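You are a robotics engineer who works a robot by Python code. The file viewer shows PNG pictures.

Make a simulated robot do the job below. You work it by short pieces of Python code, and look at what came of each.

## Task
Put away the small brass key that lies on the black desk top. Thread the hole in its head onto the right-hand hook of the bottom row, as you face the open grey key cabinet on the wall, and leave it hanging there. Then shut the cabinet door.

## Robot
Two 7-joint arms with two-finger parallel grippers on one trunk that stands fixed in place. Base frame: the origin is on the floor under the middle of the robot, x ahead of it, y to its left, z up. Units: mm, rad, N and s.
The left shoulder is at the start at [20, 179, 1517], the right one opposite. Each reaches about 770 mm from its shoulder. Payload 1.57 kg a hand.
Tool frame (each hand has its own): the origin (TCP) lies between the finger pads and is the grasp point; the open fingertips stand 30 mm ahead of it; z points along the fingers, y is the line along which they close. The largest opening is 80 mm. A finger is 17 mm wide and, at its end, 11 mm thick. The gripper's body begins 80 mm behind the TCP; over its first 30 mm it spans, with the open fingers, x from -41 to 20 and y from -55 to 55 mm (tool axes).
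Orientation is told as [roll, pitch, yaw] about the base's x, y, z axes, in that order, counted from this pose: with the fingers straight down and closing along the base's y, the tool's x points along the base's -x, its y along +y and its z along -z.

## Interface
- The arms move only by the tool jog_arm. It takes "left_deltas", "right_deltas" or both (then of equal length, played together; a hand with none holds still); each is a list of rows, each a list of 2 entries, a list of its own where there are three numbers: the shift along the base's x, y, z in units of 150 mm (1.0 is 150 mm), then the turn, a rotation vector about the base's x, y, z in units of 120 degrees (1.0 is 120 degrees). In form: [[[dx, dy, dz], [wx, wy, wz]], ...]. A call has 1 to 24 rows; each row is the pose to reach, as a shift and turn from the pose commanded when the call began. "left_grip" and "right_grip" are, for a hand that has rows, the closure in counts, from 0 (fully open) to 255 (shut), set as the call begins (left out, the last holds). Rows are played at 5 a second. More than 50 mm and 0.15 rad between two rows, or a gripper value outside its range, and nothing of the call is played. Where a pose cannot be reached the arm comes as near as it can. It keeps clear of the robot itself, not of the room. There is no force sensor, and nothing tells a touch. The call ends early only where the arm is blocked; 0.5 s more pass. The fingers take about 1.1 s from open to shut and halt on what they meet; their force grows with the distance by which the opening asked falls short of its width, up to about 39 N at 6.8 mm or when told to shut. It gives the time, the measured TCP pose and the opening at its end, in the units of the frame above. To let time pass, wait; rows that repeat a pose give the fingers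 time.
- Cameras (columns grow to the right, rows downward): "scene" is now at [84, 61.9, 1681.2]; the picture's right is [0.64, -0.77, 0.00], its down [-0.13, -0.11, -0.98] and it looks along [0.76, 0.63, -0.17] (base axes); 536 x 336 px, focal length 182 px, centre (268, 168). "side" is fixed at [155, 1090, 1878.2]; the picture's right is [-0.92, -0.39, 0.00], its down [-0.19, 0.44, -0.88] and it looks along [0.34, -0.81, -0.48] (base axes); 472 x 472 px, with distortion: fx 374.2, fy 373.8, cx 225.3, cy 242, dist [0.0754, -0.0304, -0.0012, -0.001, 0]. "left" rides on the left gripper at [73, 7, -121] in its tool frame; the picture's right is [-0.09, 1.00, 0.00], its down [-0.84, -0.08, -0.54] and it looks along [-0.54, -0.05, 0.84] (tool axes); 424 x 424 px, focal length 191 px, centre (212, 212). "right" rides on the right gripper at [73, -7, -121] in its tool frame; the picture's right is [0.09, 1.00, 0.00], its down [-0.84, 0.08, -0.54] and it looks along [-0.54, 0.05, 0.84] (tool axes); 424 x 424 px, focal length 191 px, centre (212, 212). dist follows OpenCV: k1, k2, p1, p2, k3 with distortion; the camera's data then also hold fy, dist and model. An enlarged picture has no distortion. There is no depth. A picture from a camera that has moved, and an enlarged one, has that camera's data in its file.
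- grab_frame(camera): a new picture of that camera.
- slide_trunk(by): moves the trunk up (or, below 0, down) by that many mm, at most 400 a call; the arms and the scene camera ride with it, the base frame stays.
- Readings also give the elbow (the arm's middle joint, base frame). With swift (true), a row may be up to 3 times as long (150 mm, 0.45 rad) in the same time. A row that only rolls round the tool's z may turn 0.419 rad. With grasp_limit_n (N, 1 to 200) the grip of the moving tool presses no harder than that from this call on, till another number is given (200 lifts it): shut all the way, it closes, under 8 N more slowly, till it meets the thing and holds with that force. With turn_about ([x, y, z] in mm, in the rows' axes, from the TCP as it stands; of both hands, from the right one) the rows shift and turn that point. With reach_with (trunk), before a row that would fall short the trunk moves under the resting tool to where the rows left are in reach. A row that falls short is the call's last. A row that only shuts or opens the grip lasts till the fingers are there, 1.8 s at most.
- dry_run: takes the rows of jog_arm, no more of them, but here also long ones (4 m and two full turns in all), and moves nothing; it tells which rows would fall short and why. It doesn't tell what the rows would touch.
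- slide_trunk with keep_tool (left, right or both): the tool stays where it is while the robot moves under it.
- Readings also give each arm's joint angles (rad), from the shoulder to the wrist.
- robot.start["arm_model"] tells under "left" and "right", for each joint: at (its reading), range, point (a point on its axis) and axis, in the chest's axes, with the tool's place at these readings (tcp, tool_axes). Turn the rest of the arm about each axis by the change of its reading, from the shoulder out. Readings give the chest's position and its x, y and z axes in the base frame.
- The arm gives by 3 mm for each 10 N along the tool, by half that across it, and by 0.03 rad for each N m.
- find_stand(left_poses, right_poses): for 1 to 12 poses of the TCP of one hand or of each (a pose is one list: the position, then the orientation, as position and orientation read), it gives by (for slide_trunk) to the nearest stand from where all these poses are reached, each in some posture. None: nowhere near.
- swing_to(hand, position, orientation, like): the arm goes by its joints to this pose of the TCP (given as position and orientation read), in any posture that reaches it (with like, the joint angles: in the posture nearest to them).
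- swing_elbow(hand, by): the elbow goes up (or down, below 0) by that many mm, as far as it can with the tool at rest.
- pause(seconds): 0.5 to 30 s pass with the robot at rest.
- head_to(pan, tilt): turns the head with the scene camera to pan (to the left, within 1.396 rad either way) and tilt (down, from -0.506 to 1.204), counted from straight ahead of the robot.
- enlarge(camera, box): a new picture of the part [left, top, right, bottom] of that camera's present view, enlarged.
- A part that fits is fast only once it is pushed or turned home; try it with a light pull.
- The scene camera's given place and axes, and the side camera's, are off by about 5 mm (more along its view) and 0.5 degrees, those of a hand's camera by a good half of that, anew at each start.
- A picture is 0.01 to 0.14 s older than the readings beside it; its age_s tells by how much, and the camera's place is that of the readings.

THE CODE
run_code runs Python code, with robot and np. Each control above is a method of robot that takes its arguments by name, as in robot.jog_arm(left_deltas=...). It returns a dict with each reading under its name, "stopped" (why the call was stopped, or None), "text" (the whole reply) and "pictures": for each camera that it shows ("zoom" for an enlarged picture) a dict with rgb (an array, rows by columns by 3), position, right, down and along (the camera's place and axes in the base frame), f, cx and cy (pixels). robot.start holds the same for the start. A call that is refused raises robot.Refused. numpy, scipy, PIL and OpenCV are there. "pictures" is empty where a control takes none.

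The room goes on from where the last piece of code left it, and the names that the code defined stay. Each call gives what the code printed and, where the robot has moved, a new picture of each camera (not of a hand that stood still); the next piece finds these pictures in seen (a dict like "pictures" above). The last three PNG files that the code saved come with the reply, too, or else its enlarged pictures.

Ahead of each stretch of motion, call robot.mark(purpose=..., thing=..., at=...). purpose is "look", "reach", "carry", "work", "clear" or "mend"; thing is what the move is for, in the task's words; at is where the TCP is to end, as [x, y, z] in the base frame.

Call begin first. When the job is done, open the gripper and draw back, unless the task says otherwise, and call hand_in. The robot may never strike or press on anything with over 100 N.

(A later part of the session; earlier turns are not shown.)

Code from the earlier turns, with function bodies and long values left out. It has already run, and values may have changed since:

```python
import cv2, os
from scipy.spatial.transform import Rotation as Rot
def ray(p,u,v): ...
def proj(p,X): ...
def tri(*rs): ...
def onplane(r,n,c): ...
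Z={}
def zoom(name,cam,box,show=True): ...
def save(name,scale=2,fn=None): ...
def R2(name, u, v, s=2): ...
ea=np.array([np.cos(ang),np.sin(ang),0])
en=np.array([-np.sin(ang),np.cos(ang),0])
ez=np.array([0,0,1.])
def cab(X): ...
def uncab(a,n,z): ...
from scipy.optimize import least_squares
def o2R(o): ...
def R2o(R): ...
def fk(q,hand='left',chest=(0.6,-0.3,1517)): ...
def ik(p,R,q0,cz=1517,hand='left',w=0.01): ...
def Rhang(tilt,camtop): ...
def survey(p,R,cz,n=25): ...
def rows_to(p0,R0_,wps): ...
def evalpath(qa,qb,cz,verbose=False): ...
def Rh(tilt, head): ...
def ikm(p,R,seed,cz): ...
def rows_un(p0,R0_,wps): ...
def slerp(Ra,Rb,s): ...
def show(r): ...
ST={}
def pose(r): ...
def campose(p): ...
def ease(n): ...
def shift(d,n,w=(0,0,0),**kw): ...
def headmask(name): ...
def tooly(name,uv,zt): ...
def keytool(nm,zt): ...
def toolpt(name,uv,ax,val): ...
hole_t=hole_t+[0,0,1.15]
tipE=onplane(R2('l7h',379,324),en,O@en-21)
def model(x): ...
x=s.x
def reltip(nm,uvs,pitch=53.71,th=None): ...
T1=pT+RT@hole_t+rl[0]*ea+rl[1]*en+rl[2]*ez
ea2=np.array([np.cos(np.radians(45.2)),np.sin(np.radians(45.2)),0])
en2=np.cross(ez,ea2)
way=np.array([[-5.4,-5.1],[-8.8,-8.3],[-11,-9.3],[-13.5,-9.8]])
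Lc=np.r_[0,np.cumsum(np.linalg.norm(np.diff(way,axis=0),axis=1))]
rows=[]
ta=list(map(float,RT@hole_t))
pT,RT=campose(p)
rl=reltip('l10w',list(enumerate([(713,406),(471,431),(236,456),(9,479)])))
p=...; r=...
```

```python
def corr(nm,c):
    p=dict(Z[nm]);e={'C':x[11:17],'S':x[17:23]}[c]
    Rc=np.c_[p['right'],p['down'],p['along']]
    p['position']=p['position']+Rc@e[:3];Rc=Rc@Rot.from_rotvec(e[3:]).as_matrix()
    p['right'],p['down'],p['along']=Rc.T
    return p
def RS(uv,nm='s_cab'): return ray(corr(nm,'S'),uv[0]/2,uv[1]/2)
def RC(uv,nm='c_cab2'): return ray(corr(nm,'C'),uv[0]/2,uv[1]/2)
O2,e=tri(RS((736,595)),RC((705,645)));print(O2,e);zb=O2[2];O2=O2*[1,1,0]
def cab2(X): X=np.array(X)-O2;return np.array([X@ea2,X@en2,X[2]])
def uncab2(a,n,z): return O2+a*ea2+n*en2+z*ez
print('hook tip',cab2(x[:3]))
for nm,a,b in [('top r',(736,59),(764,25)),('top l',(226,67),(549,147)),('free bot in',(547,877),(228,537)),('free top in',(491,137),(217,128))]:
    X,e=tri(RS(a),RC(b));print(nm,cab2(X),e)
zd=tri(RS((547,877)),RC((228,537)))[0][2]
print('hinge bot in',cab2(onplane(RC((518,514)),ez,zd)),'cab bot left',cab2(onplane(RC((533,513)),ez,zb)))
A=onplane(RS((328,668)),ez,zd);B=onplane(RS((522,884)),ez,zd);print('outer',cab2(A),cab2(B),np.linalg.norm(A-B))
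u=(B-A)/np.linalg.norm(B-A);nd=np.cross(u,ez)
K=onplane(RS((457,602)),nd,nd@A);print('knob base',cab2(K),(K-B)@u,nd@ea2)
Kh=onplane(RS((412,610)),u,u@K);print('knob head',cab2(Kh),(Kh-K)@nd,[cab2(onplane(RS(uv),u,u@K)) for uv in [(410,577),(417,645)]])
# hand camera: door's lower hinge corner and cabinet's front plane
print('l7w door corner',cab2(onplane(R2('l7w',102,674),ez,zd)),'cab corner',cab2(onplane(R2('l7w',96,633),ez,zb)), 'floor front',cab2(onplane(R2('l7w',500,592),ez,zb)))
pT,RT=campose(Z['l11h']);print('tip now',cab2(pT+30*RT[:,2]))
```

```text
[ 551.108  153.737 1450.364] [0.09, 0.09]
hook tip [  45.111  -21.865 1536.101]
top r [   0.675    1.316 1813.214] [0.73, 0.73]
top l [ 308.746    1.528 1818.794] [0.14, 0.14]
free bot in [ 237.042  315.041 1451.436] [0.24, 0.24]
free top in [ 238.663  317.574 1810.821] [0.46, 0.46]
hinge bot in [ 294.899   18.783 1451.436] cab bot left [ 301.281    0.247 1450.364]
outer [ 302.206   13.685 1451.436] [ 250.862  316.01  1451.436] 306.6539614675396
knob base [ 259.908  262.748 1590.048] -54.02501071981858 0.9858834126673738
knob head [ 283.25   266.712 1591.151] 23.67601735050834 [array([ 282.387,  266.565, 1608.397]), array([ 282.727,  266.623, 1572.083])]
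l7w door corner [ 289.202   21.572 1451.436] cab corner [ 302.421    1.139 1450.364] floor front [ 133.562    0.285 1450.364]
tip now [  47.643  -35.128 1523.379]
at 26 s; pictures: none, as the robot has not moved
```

```python
from scipy.interpolate import CubicSpline
def Rd(h,tilt=0.2):
    h=np.radians(h);f=ea2*np.sin(h)-en2*np.cos(h)
    z=f*np.cos(tilt)-ez*np.sin(tilt); xx=f*np.sin(tilt)+ez*np.cos(tilt)
    return np.c_[xx,np.cross(z,xx),z]
PV=np.array([306.,16.]);RE=304.;LF=36.
def doorE(phi):
    f=np.radians(phi);u=np.array([-np.cos(f),np.sin(f)]);m=np.array([np.sin(f),np.cos(f)])
    return PV+RE*u-2*m,u,m
print(doorE(80.0)[0],doorE(0)[0])
def pushtip(phi,h):
    E,u,m=doorE(phi);hr=np.radians(h);t=np.array([np.sin(hr),-np.cos(hr)]);l=np.array([np.cos(hr),np.sin(hr)])
    return (E+LF*t if h>90-phi else E-LF*u)+11.5*l
ZP=1518.
def W(an,h,z=ZP):
    R=Rd(h);return uncab2(an[0],an[1],z)-30*R[:,2],R
H0=32.
start=pushtip(82.5,H0);print('start',start)
back=(pT-85*RT[:,2]*[1,1,0]/np.linalg.norm(RT[:2,2]),RT)
b2=cab2(back[0]+30*RT[:,2]);print(b2)
knots=np.array([[b2[0],b2[1],-1.3],[105,190,14],[175,310,30],[225,350,36],[268,340,35],[start[0],start[1],H0]])
Ls=np.r_[0,np.cumsum(np.linalg.norm(np.diff(knots[:,:2],axis=0),axis=1))]
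cs=CubicSpline(Ls,knots,bc_type='natural')
go=[]
for s in ease(20):
    k=cs(s*Ls[-1]);go.append(W(k[:2],k[2],b2[2]+(ZP-b2[2])*s))
def hphi(phi): return H0*np.clip(phi/82.5,0,1)**0.8
push=[W(pushtip(ph,hphi(ph)),hphi(ph)) for ph in 82.5*(1-ease(24))]
# clearance of fingers and body to the open door
def segd(p,a,b): t=np.clip((p-a)@(b-a)/((b-a)@(b-a)),0,1);return np.linalg.norm(p-a-t*(b-a))
poly=[np.array(v,float) for v in [(289,20),(237,315),(251,317),(302,14)]]
q=np.array(ST['p11']['left_joint angles'])
for i,(p_,R_) in enumerate([back]+go+push):
    pts=[p_+R_@np.array(v,float) for v in [(0,y,z) for z,w in [(30,11.5),(15,11.5),(0,11.5),(-8,16),(-40,16),(-80,55),(-110,55),(-160,55),(-210,60)] for y in (-w,w)]]
    dm=min(segd(cab2(P_)[:2],poly[j],poly[(j+1)%4]) for P_ in pts for j in range(4))
    q,e=ikm(p_,R_,q,1496)
    if i<=20 or i%3==2: print(i,cab2(p_+30*R_[:,2]).round(0),round(dm) if i<=20 else '',q.round(2),round(e,3),fk(q,'left',np.array([0.6,-0.3,1496]))[2][3].round(0))
print(robot.dry_run(left_deltas=rows_un(pT,RT,[back]+go[1::2]+push[1::2]))['text'])
```

```text
[251.241 315.034] [ 2. 14.]
start [293.167 292.703]
[  49.353   49.855 1523.379]
0 [  49.   50. 1523.] 126 [ 2.32 -0.04  2.28  1.6   1.97  1.71 -2.13] 0.0 [ 247.  190. 1681.]
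1 [  50.   53. 1523.] 125 [ 2.32 -0.03  2.28  1.6   1.96  1.71 -2.12] 0.0 [ 246.  192. 1682.]
2 [  54.   62. 1523.] 124 [ 2.34 -0.01  2.28  1.62  1.95  1.7  -2.14] 0.0 [ 243.  197. 1685.]
3 [  59.   76. 1523.] 124 [ 2.36  0.01  2.27  1.64  1.93  1.7  -2.15] 0.0 [ 239.  204. 1689.]
4 [  66.   94. 1523.] 126 [ 2.38  0.05  2.26  1.66  1.9   1.69 -2.17] 0.0 [ 234.  214. 1693.]
5 [  74.  116. 1523.] 127 [ 2.41  0.09  2.25  1.68  1.87  1.67 -2.19] 0.0 [ 226.  227. 1698.]
6 [  84.  141. 1522.] 122 [ 2.44  0.14  2.23  1.7   1.84  1.65 -2.21] 0.0 [ 217.  241. 1703.]
7 [  96.  169. 1522.] 113 [ 2.48  0.19  2.2   1.71  1.81  1.63 -2.23] 0.0 [ 207.  257. 1707.]
8 [ 108.  197. 1521.] 103 [ 2.51  0.25  2.17  1.7   1.78  1.61 -2.23] 0.0 [ 198.  272. 1709.]
9 [ 123.  226. 1521.] 101 [ 2.53  0.29  2.13  1.69  1.78  1.59 -2.23] 0.0 [ 190.  286. 1709.]
10 [ 139.  256. 1521.] 96 [ 2.53  0.34  2.09  1.66  1.78  1.58 -2.22] 0.0 [ 184.  299. 1706.]
11 [ 157.  284. 1520.] 73 [ 2.53  0.39  2.04  1.62  1.8   1.57 -2.19] 0.0 [ 181.  312. 1701.]
12 [ 177.  312. 1520.] 50 [ 2.51  0.43  2.    1.57  1.83  1.55 -2.16] 0.0 [ 179.  324. 1694.]
13 [ 199.  337. 1520.] 40 [ 2.49  0.48  1.98  1.49  1.87  1.53 -2.11] 0.0 [ 179.  337. 1684.]
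14 [ 225.  350. 1519.] 35 [ 2.45  0.54  1.99  1.36  1.89  1.49 -2.05] 0.0 [ 180.  351. 1670.]
15 [ 253.  348. 1519.] 25 [ 2.37  0.61  2.02  1.17  1.91  1.46 -1.96] 0.0 [ 187.  366. 1648.]
16 [ 273.  336. 1519.] 17 [ 2.25  0.63  2.02  1.01  1.99  1.47 -1.86] 0.0 [ 199.  372. 1624.]
17 [ 283.  320. 1518.] 17 [ 2.17  0.64  2.01  0.91  2.06  1.46 -1.8 ] 0.0 [ 208.  373. 1609.]
18 [ 289.  306. 1518.] 12 [ 2.12  0.63  2.01  0.85  2.11  1.46 -1.76] 0.0 [ 215.  372. 1599.]
19 [ 292.  296. 1518.] 8 [ 2.08  0.63  2.    0.81  2.14  1.45 -1.73] 0.0 [ 218.  371. 1594.]
20 [ 293.  293. 1518.] 9 [ 2.07  0.63  2.    0.8   2.15  1.45 -1.72] 0.0 [ 219.  371. 1592.]
23 [ 274.  289. 1518.]  [ 2.16  0.58  2.03  0.96  2.07  1.48 -1.82] 0.0 [ 219.  359. 1613.]
26 [ 225.  274. 1518.]  [ 2.33  0.47  2.08  1.27  1.94  1.52 -2.  ] 0.0 [ 211.  333. 1656.]
29 [ 167.  243. 1518.]  [ 2.45  0.35  2.11  1.56  1.86  1.55 -2.15] 0.0 [ 201.  301. 1691.]
32 [ 114.  195. 1518.]  [ 2.48  0.2   2.16  1.75  1.86  1.59 -2.24] 0.0 [ 205.  261. 1708.]
35 [  76.  135. 1518.]  [ 2.45  0.05  2.22  1.83  1.93  1.63 -2.24] 0.0 [ 219.  216. 1708.]
38 [  56.   75. 1518.]  [ 2.38 -0.06  2.27  1.78  2.01  1.65 -2.18] 0.0 [ 235.  182. 1695.]
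41 [  50.   31. 1518.]  [ 2.3  -0.12  2.28  1.65  2.07  1.66 -2.11] 0.0 [ 250.  167. 1677.]
44 [  50.   14. 1518.]  [ 2.26 -0.12  2.28  1.57  2.08  1.66 -2.07] 0.0 [ 257.  166. 1668.]
every row is in reach
at 27 s; pictures: scene, side
```

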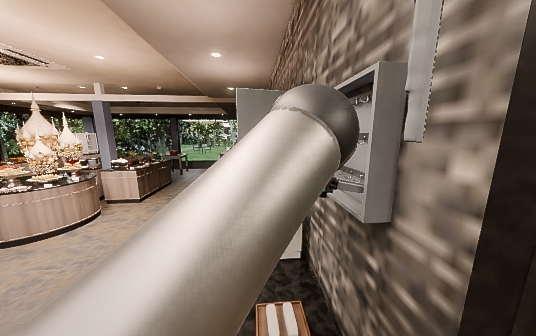

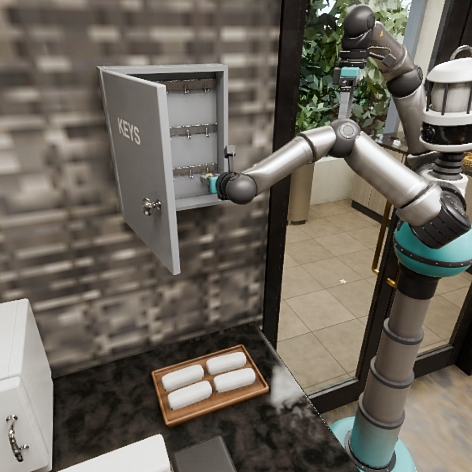

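```python
robot.mark(purpose='clear',thing='small brass key',at=list(map(float,back[0])))
r=shift(back[0]-pT,6);show(r);ST['p12']=r
p=zoom('l12h','left',[165,110,255,200]);save('l12h')
p=zoom('s12','side',[185,150,235,200]);save('s12')
```

```text
stopped None
time 28.4
left_position [529.1, 247.0, 1527.1]
left_orientation [-0.029, 1.37, 2.311]
left_width 30.3
left_joint angles [2.295, -0.054, 2.251, 1.604, 2.0, 1.74, -2.119]
left_elbow [248.2, 190.0, 1675.7]
chest position [0.5, -0.1, 1496.1]
at 28 s; pictures: scene, left, side, l12h.png, s12.png
```

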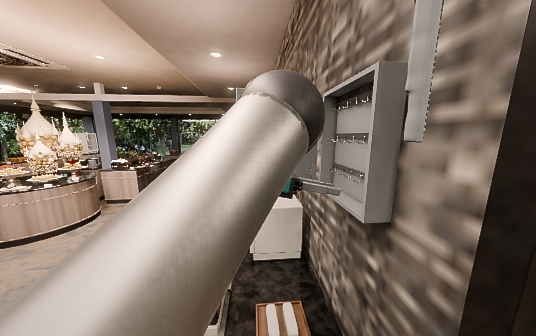

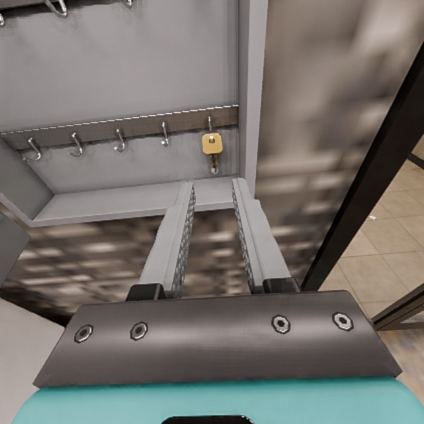

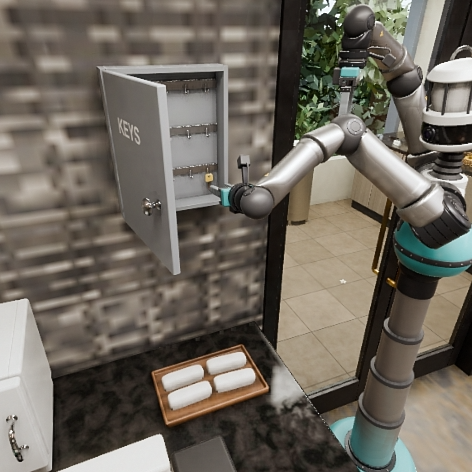

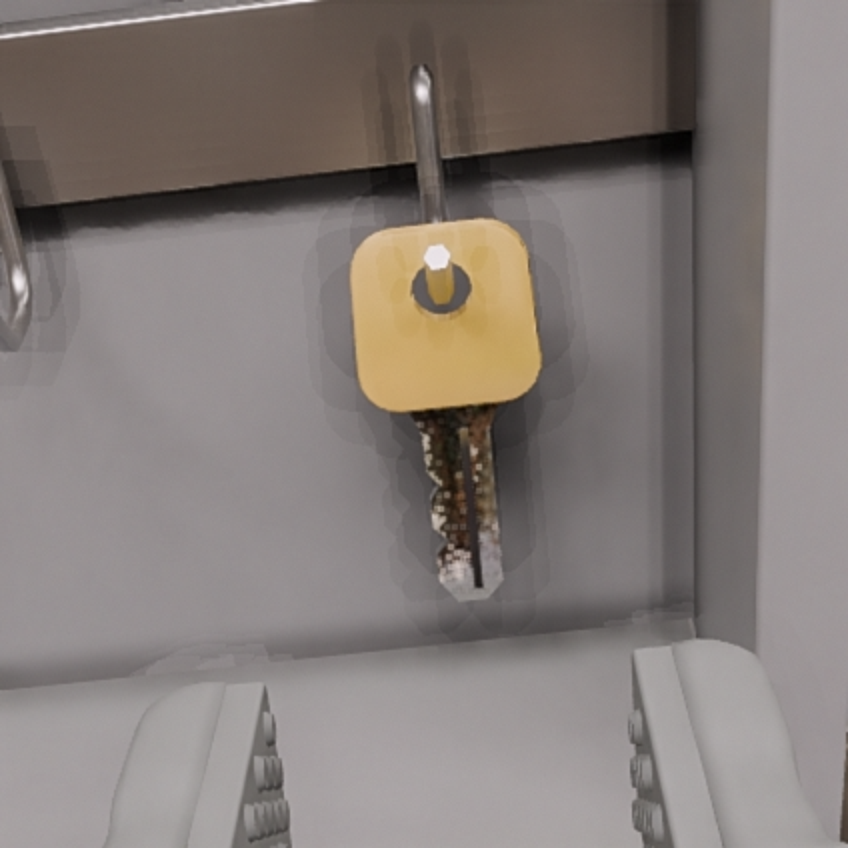

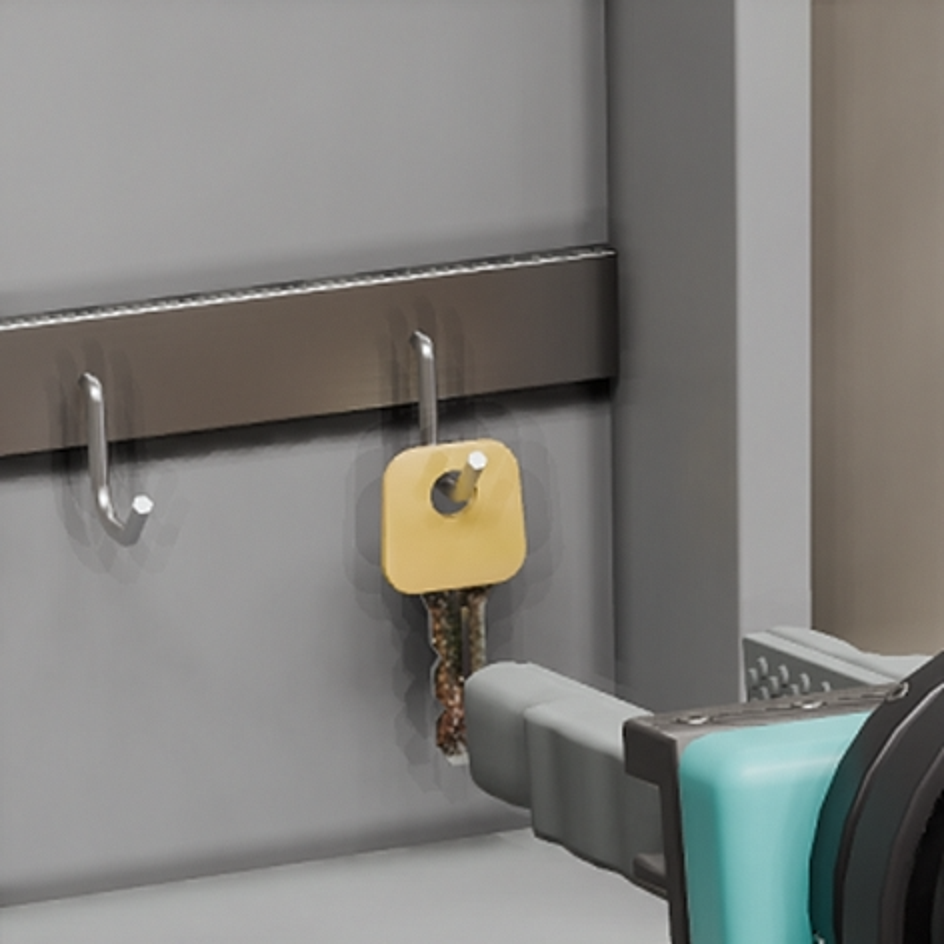

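```python
pc,Rc_=campose(Z['l12h']);print(pc-back[0])
rows=rows_un(pc,Rc_,go)
print(max(np.linalg.norm(np.diff([[0,0,0]]+[x_[0] for x_ in rows],axis=0),axis=1))*150)
robot.mark(purpose='reach',thing='cabinet door',at=list(map(float,go[-1][0])))
r=robot.jog_arm(left_deltas=rows,left_grip=255);show(r);ST['p13']=r
p=zoom('l13','left',[130,100,300,270]);save('l13')
p=zoom('s13','side',[110,180,220,290]);save('s13')
pT,RT=campose(Z['l13']);print(cab2(pT+30*RT[:,2]))
```

```text
[-0.576  0.826  0.361]
32.57823291331673
stopped None
time 32.9
left_position [519.7, 574.1, 1522.4]
left_orientation [0.022, 1.368, 2.943]
left_width 0.0
left_joint angles [2.131, 0.642, 2.089, 0.82, 2.03, 1.403, -1.759]
left_elbow [211.5, 372.8, 1600.6]
chest position [-0.3, -0.5, 1496.0]
[ 291.688  293.182 1516.81 ]
at 33 s; pictures: scene, left, side, l13.png, s13.png
```

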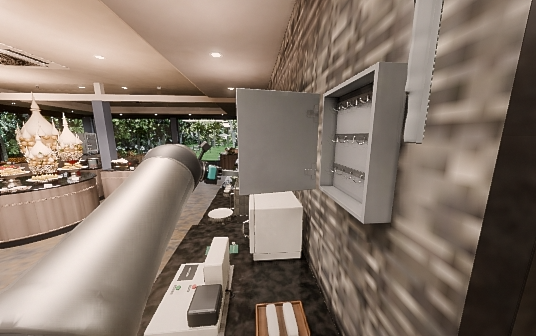

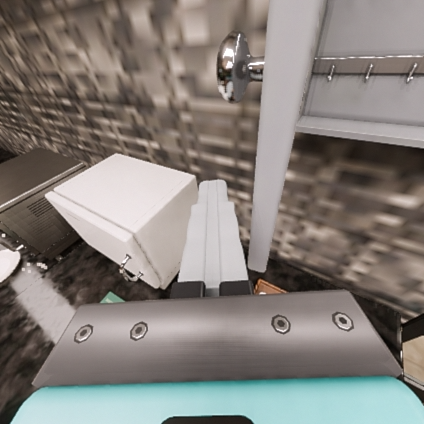

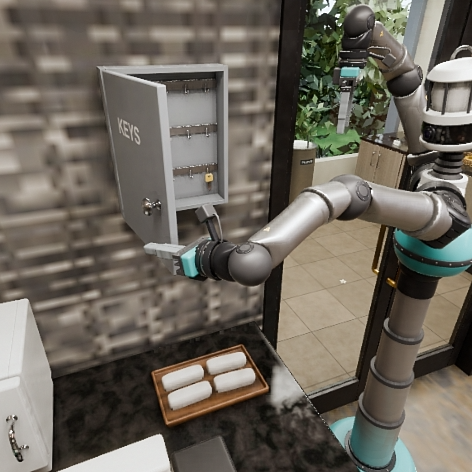

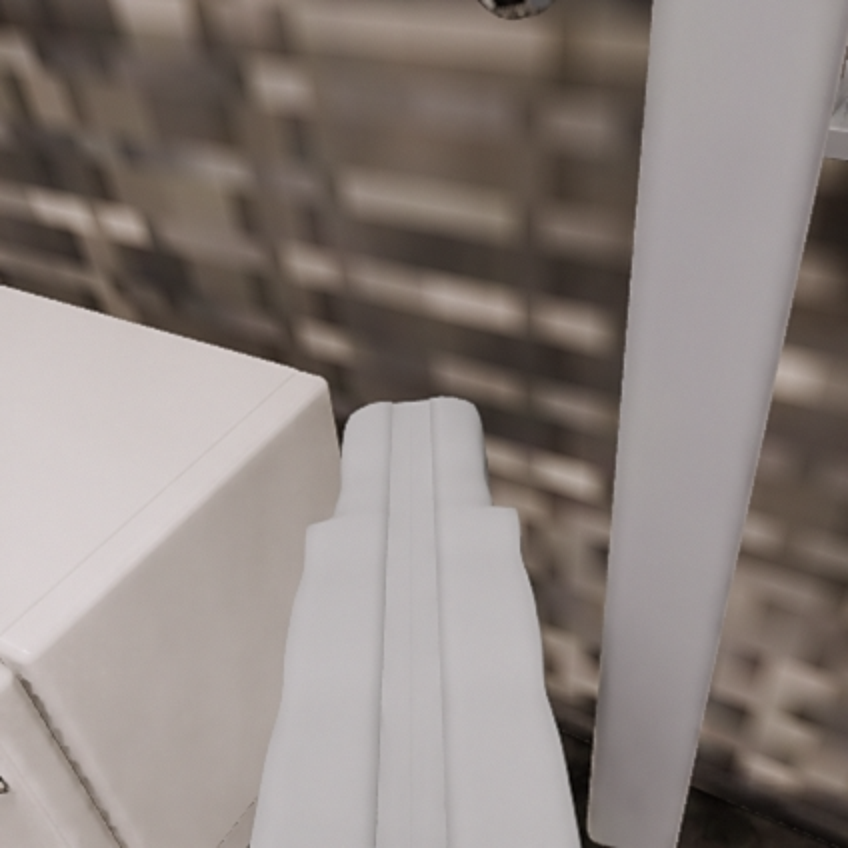

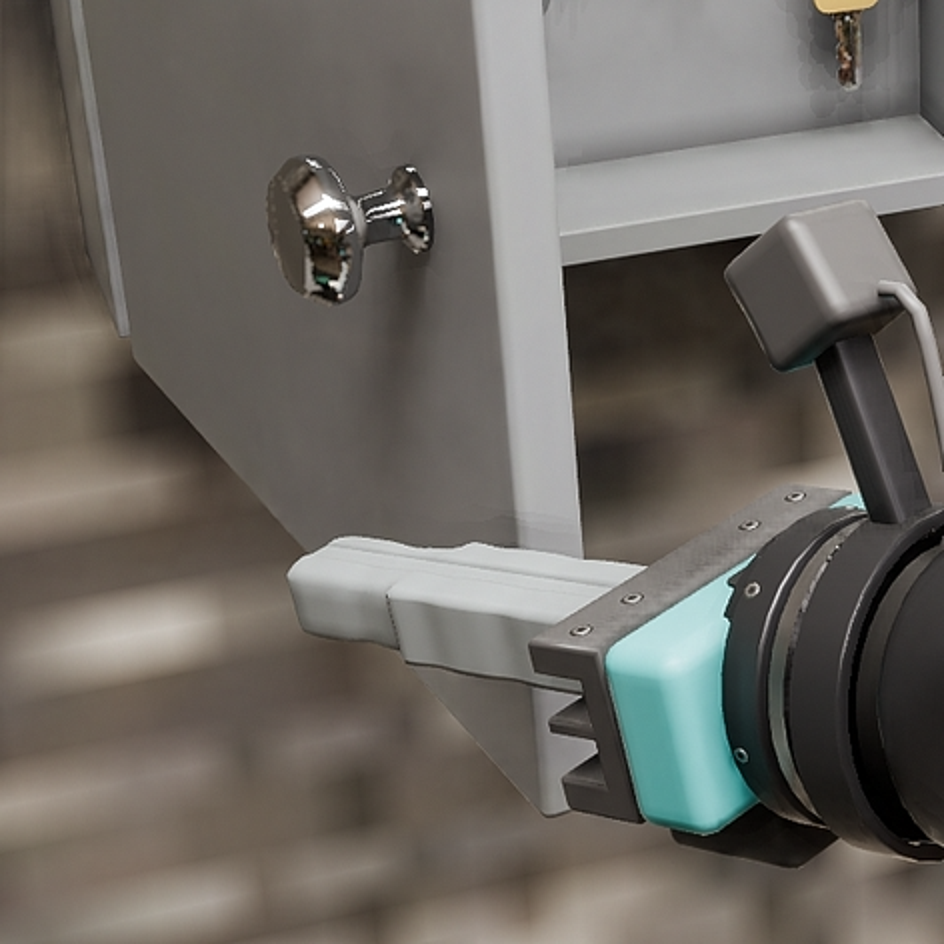

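```python
for nm,uv in [('outer bot',(589,840)),('inner bot',(679,847))]:
    print(nm,cab2(onplane(R2('l13',*uv),ez,1451.4)))
for nm,uvs in [('outer',[(653,2),(622,400),(591,800)]),('inner',[(846,18),(769,400),(688,800)])]:
    print(nm,[cab2(onplane(R2('l13',*uv),en2,en2@O2+315)).round(1) for uv in uvs])
# front plane of the cabinet seen from the last hand pictures
print(cab2(onplane(R2('l12h',768,100),en2,en2@O2)),cab2(onplane(R2('l12h',757,640),en2,en2@O2)))
for nm,uvs in [('l7w',[(500,592),(250,618)]),('l8w',[(480,646),(200,670)]),('l10w',[(450,724),(100,754)])]:
    print(nm,[cab2(onplane(R2(nm,*uv),ez,zb)).round(1) for uv in uvs])
print(tri(R2('l7w',96,633),R2('l8w',42,684)),cab2(tri(R2('l7w',105,613),R2('l8w',50,668))[0]))
```

```text
outer bot [ 245.22   313.921 1451.4  ]
inner bot [ 230.037  307.324 1451.4  ]
outer [array([ 245.8,  315. , 1593.9]), array([ 245.6,  315. , 1553.2]), array([ 245.1,  315. , 1467.3])]
inner [array([ 230.1,  315. , 1593.8]), array([ 229.8,  315. , 1557.8]), array([ 229.,  315., 1480.])]
[  11.53    -0.    1558.991] [  10.977   -0.    1495.392]
l7w [array([ 133.6,    0.3, 1450.4]), array([ 237.1,    1.1, 1450.4])]
l8w [array([ 139.3,    3.1, 1450.4]), array([ 243.8,    2.4, 1450.4])]
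l10w [array([ 131.1,    1.9, 1450.4]), array([ 236.2,    2.2, 1450.4])]
(array([ 755.181,  367.114, 1457.196]), [0.65, 0.65]) [ 279.649    5.967 1470.52 ]
at 33 s; pictures: none, as the robot has not moved
```

```python
PV=np.array([306.,18.]);RE=303.
push=[W(pushtip(ph,hphi(ph)),hphi(ph)) for ph in 82.0*(1-ease(24))]
rows=rows_un(go[-1][0]*0.5+pT*0.5,RT,push)
print(max(np.linalg.norm(np.diff([[0,0,0]]+[x_[0] for x_ in rows],axis=0),axis=1))*150, cab2(push[-1][0]+30*push[-1][1][:,2]))
robot.mark(purpose='work',thing='shut the cabinet door',at=list(map(float,push[-1][0])))
r=robot.jog_arm(left_deltas=rows);show(r);ST['p14']=r
p=zoom('l14','left',[130,100,300,270]);save('l14')
p=zoom('s14','side',[90,50,250,230]);save('s14')
p=zoom('c14','scene',[310,50,420,235]);save('c14')
pT,RT=campose(Z['l14']);print(cab2(pT+30*RT[:,2]))
```

```text
23.26556872954408 [  50.5   16.  1518. ]
stopped None
time 37.9
left_position [549.8, 227.1, 1523.0]
left_orientation [0.018, 1.37, 2.376]
left_width 0.0
left_joint angles [2.286, -0.086, 2.318, 1.576, 2.037, 1.641, -2.091]
left_elbow [252.2, 175.4, 1672.9]
chest position [-3.1, 1.3, 1496.3]
[  49.474   22.5   1518.184]
at 38 s; pictures: scene, left, side, l14.png, s14.png, c14.png
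```

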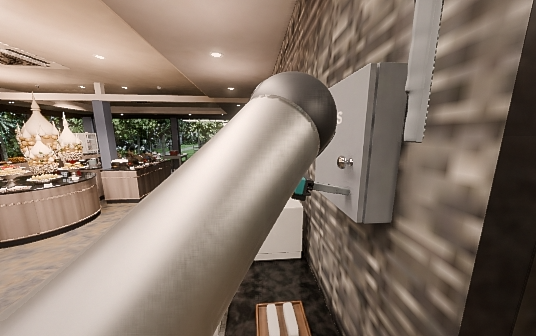

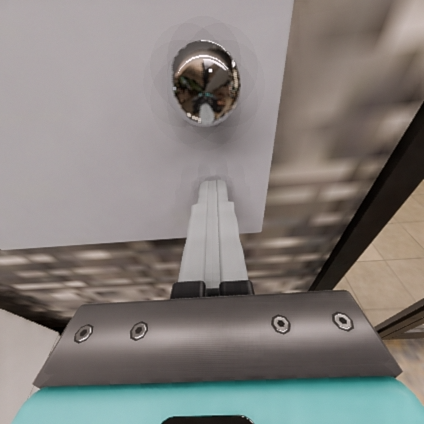

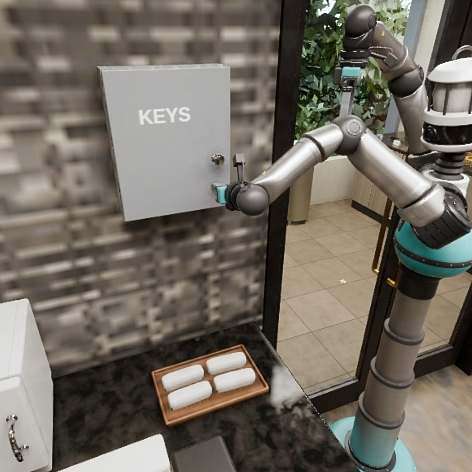

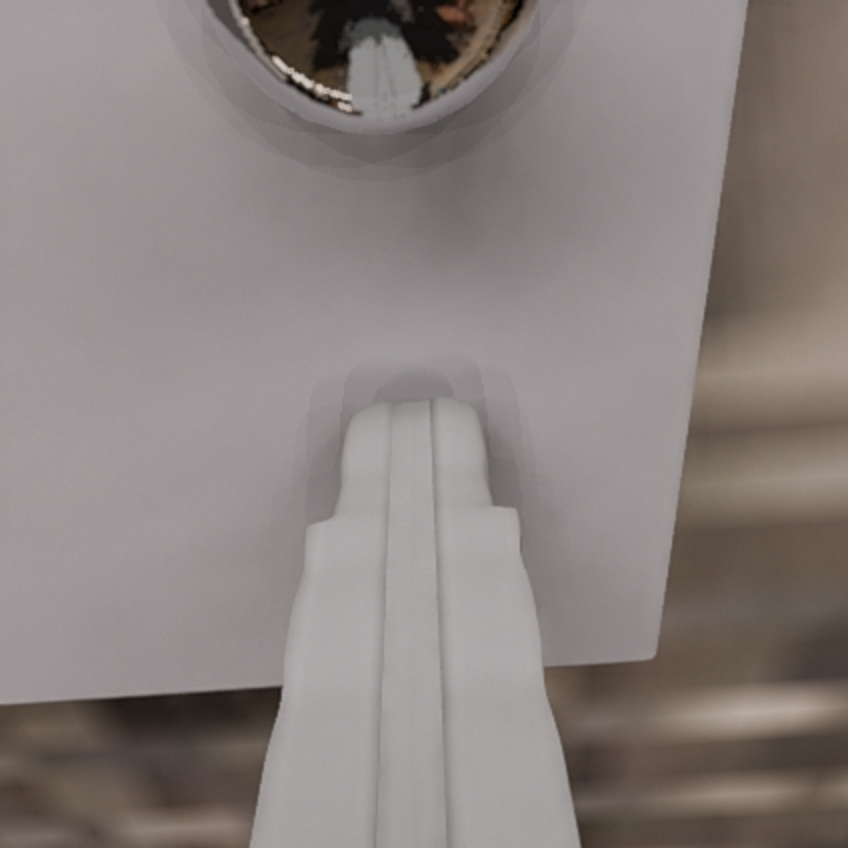

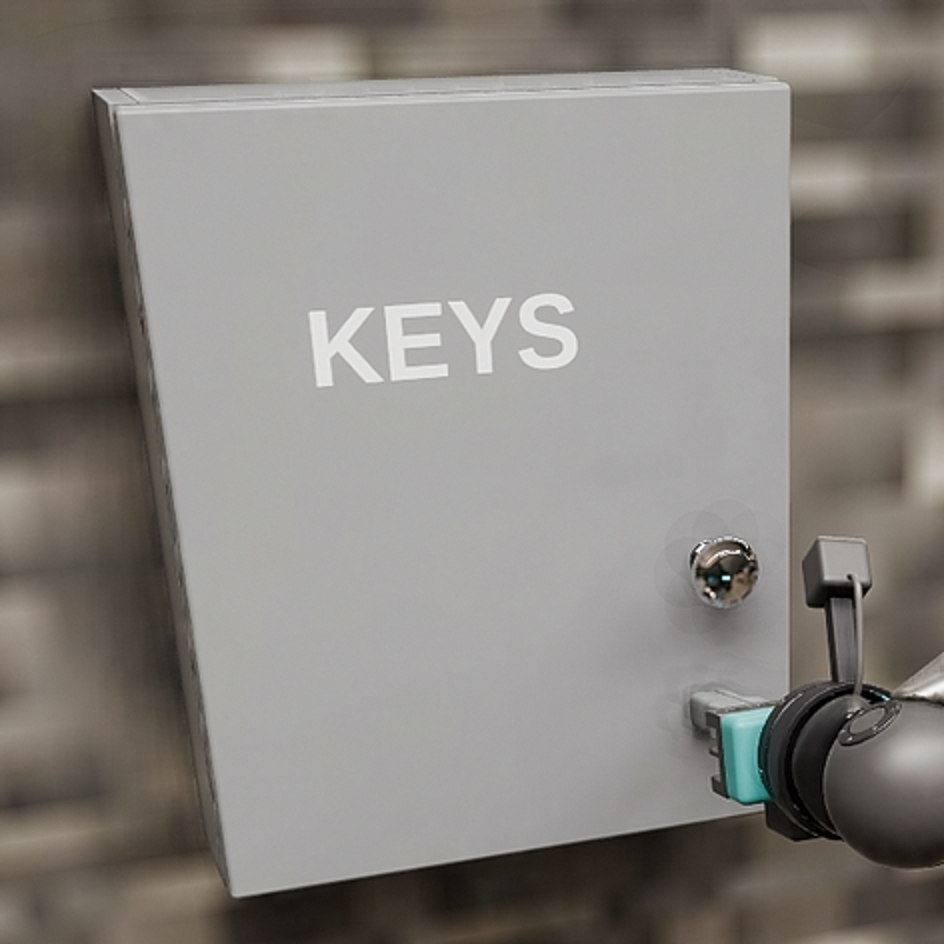

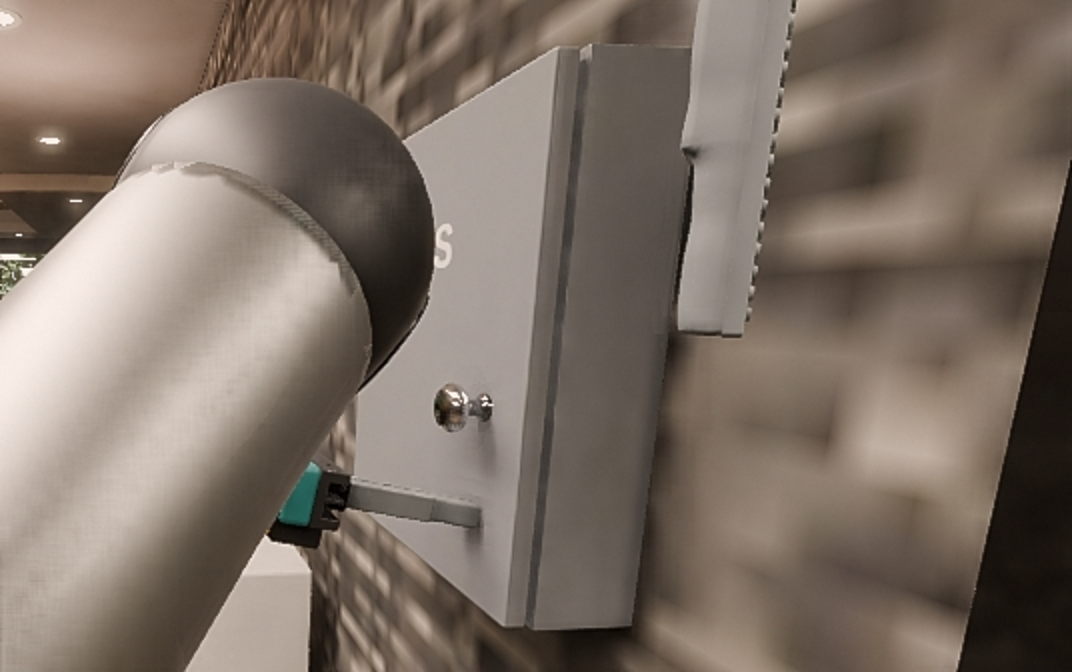

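```python
p=zoom('s14a','side',[92,56,132,96]);save('s14a')
p=zoom('s14b','side',[196,52,236,92]);save('s14b')
p=zoom('c14a','scene',[348,200,396,230]);save('c14a')
for nm,uv in [('door out',(507,627)),('door in',(527,626)),('cab front',(533,630)),('cab back',(632,626))]:
    print(nm,cab2(onplane(RC(uv,'c14'),ea2,ea2@O2)))
for nm,uv in [('TL',(120,112)),('TR',(790,90)),('BL',(234,897))]:
    print(nm,cab2(onplane(RS(uv,'s14'),ez,1451.4 if nm=='BL' else 1811.5)))
for uv in [(654,657),(2,706)]: print(cab2(onplane(R2('l14',*uv),ez,1451.4)))
```

```text
door out [   0.      19.795 1452.437]
door in [  -0.       5.83  1452.693]
cab front [  -0.       1.317 1449.685]
cab back [  -0.     -69.152 1450.242]
TL [ 301.744   21.145 1811.5  ]
TR [   6.56    31.376 1811.5  ]
BL [ 301.238   16.847 1451.4  ]
[   0.009   20.515 1451.4  ]
[ 148.373   21.54  1451.4  ]
at 38 s; pictures: s14a.png, s14b.png, c14a.png
```

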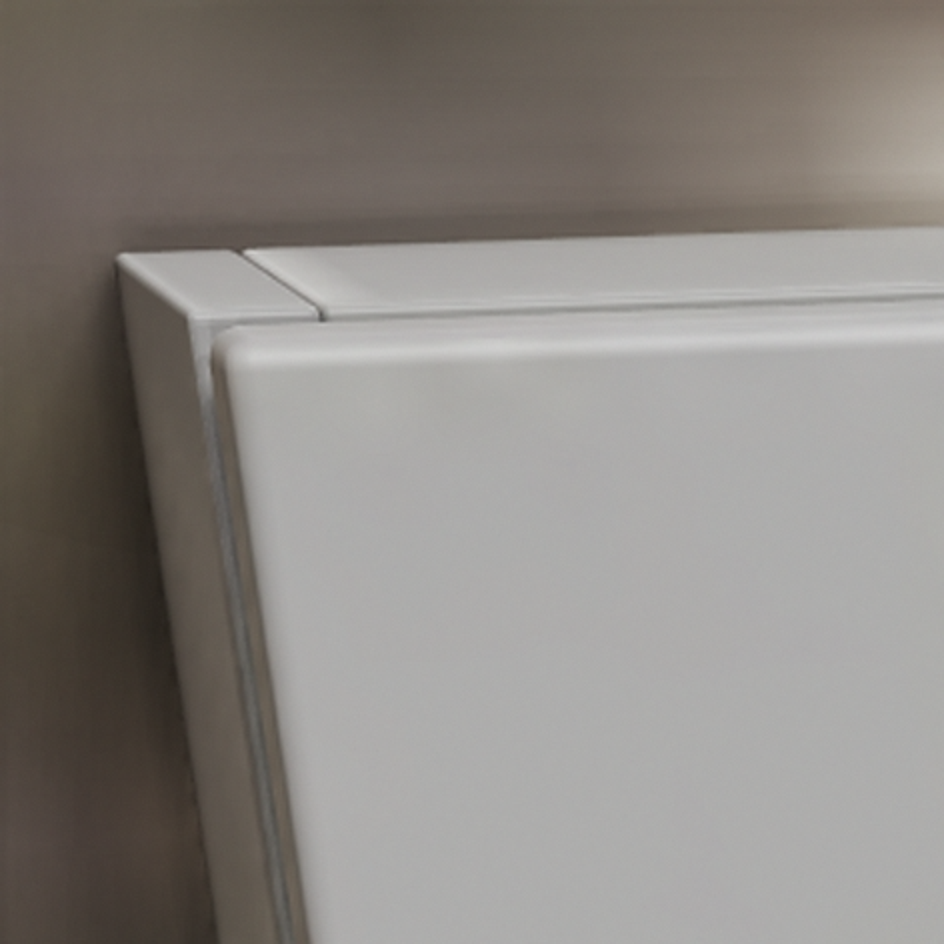

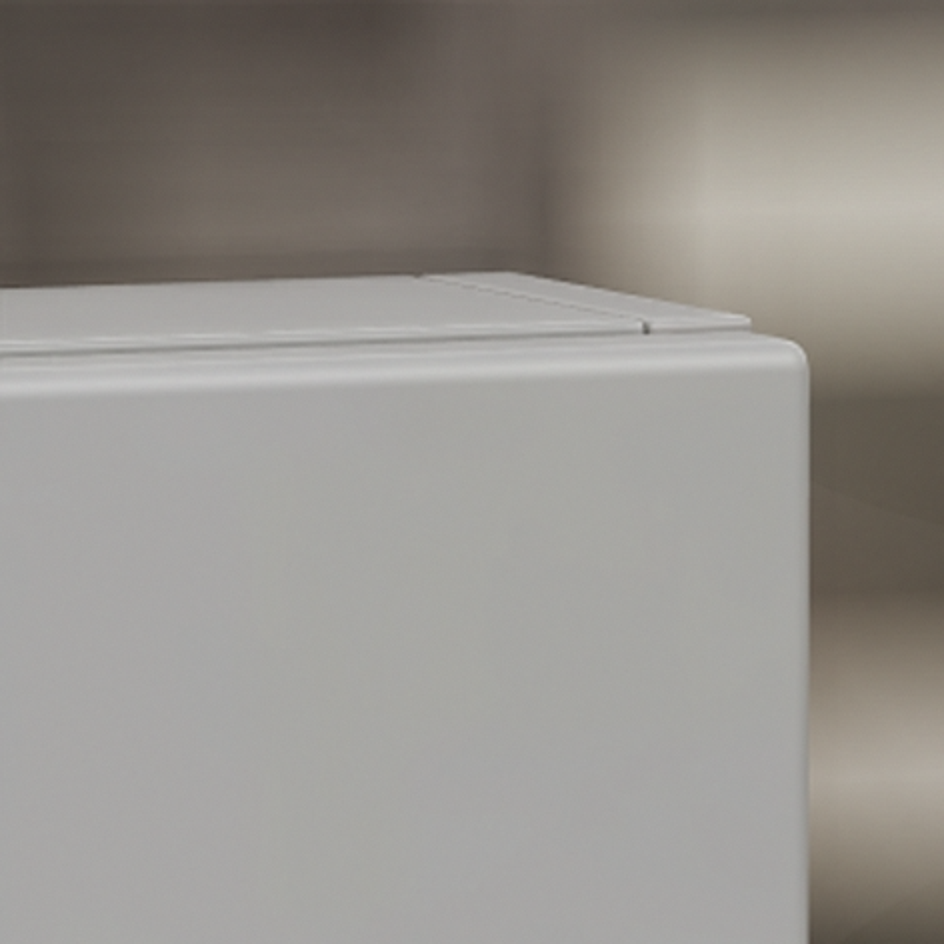

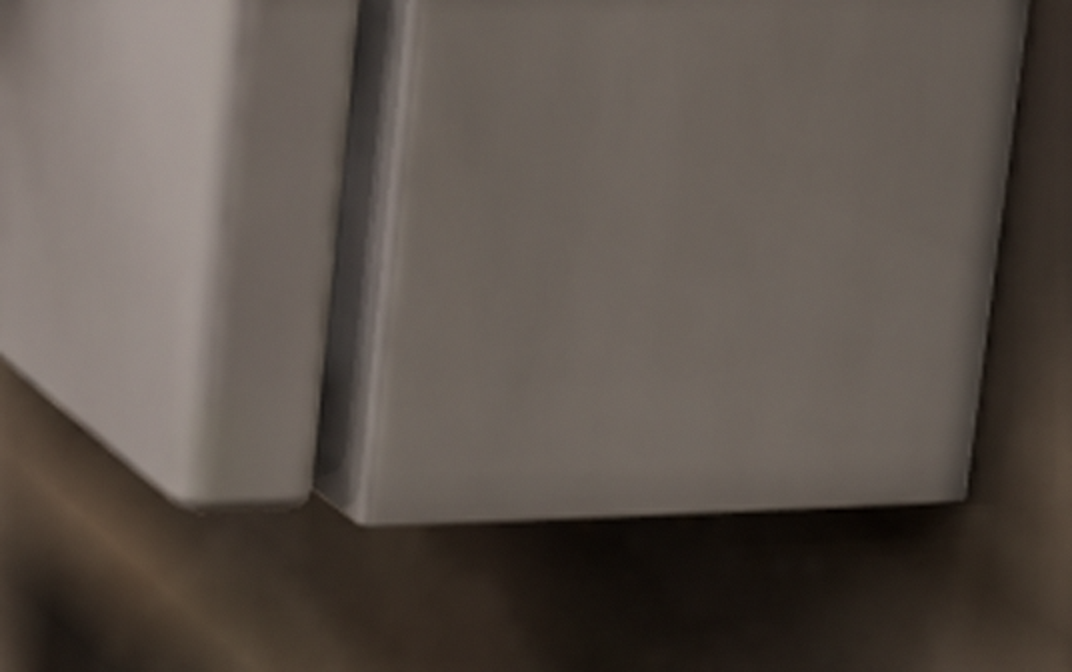

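```python
def edgeline(nm,a,b,z,half=7):
    g=cv2.GaussianBlur(Z[nm]['rgb'].astype(float).mean(2),(0,0),0.7);pts=[]
    for u in np.arange(int(a[0]/2),int(b[0]/2),3):
        v0=int(round((a[1]+(b[1]-a[1])*(u*2-a[0])/(b[0]-a[0]))/2))
        col=g[v0-half:v0+half+1,u]
        if len(col)<2*half+1: continue
        dd=-np.diff(col);k=dd.argmax()
        if 0<k<len(dd)-1:
            w=np.clip(dd[k-1:k+2],0,None);v=v0-half+k+1+(w@[-1,0,1])/w.sum()
            pts.append(cab2(onplane(ray(corr(nm,'S'),u+0.5,v),ez,z)))
    pts=np.array(pts);c=np.polyfit(pts[:,0],pts[:,1],1)
    return round(np.degrees(c[0]),2),np.polyval(c,[0,300]).round(1),pts[:,0].min().round(),pts[:,0].max().round(),np.std(pts[:,1]-np.polyval(c,pts[:,0])).round(2)
print('door',edgeline('s14',(245,895),(720,819),1451.4,4))
print('cabinet',edgeline('s_hook',(230,930),(835,833),1450.4,4))
print('cabinet',edgeline('s13',(575,264),(740,238),1450.4,4),edgeline('s_cab',(540,627),(715,598),1450.4,4))
```

```text
door (np.float64(0.02), array([18.2, 18.3]), np.float64(42.0), np.float64(296.0), np.float64(0.23))
cabinet (np.float64(0.03), array([1. , 1.2]), np.float64(15.0), np.float64(144.0), np.float64(0.14))
cabinet (np.float64(-0.1), array([1.3, 0.8]), np.float64(99.0), np.float64(155.0), np.float64(0.08)) (np.float64(-0.01), array([1.5, 1.4]), np.float64(22.0), np.float64(151.0), np.float64(0.17))
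at 38 s; pictures: none, as the robot has not moved
```

```python
robot.mark(purpose='clear',thing='cabinet door',at=list(map(float,push[-1][0]+120*en2)))
r=shift(35*en2,3)
r=shift(85*en2,6,left_grip=0);show(r);ST['p15']=r
p=zoom('s15','side',[90,50,250,230]);save('s15')
p=zoom('c15a','scene',[348,200,396,230]);save('c15a')
print('door',edgeline('s15',(245,895),(640,832),1451.4,4))
```

```text
stopped None
time 40.7
left_position [468.9, 306.7, 1523.6]
left_orientation [0.01, 1.371, 2.365]
left_width 79.3
left_joint angles [2.381, 0.106, 2.187, 1.696, 1.808, 1.826, -2.251]
left_elbow [228.9, 234.4, 1693.2]
chest position [1.2, -0.8, 1498.1]
door (np.float64(-0.04), array([18.5, 18.2]), np.float64(90.0), np.float64(296.0), np.float64(0.22))
at 41 s; pictures: scene, left, side, s15.png, c15a.png
```

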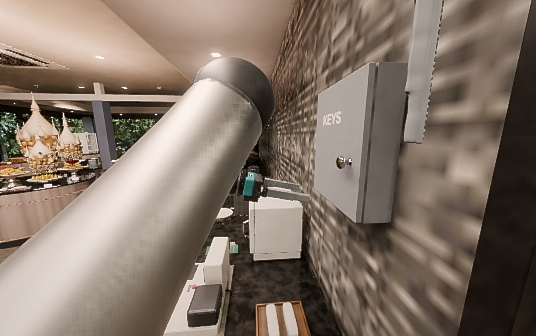

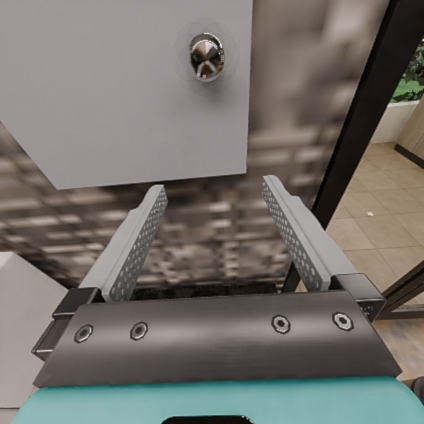

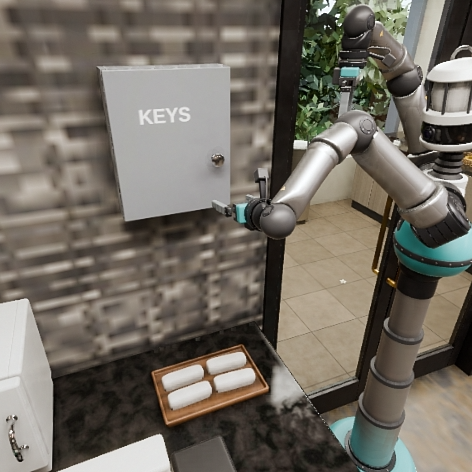

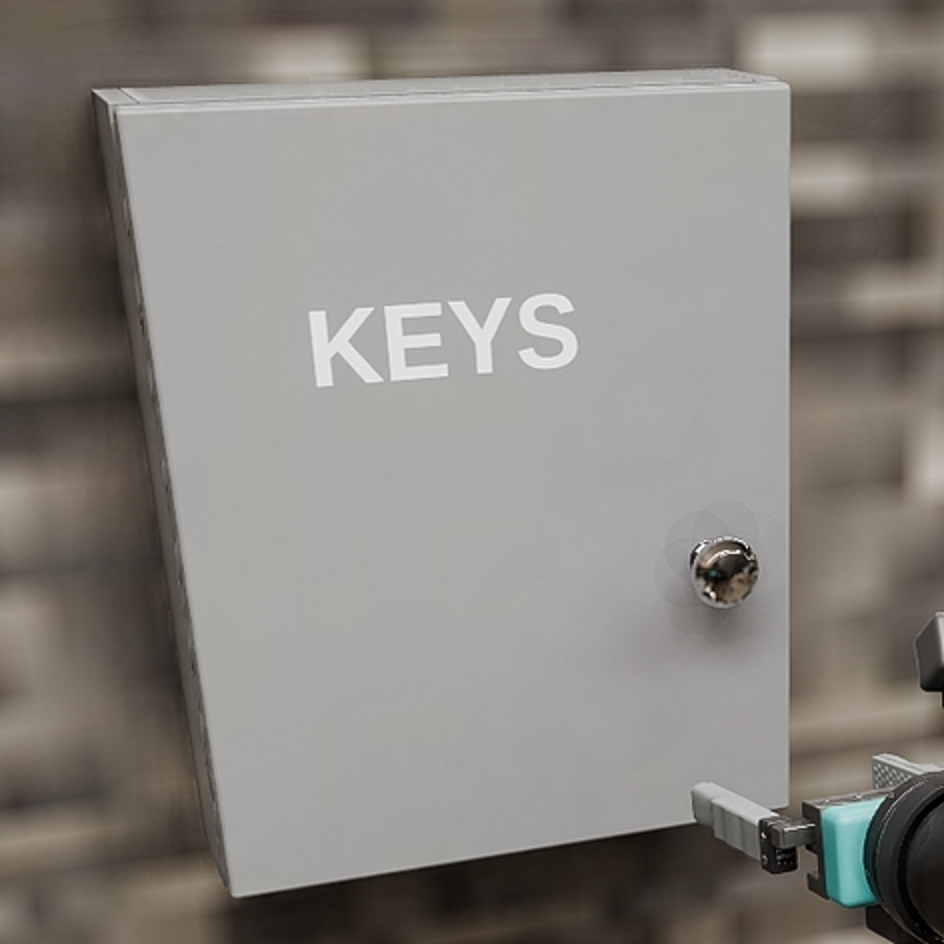

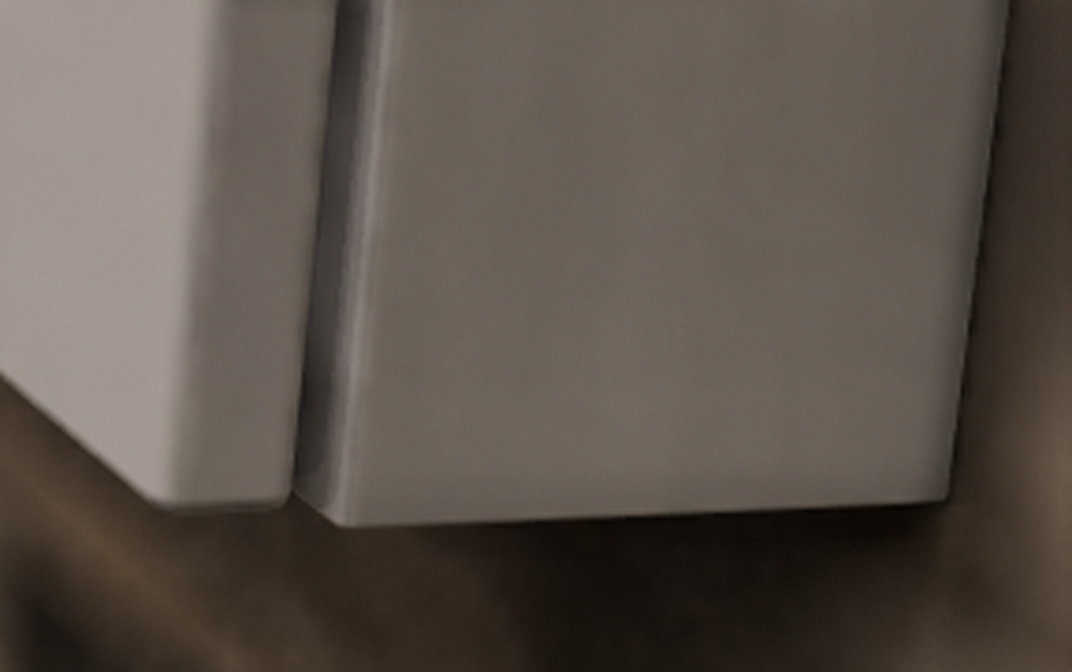

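Request:
hand_in()

```text
Handed in.
```

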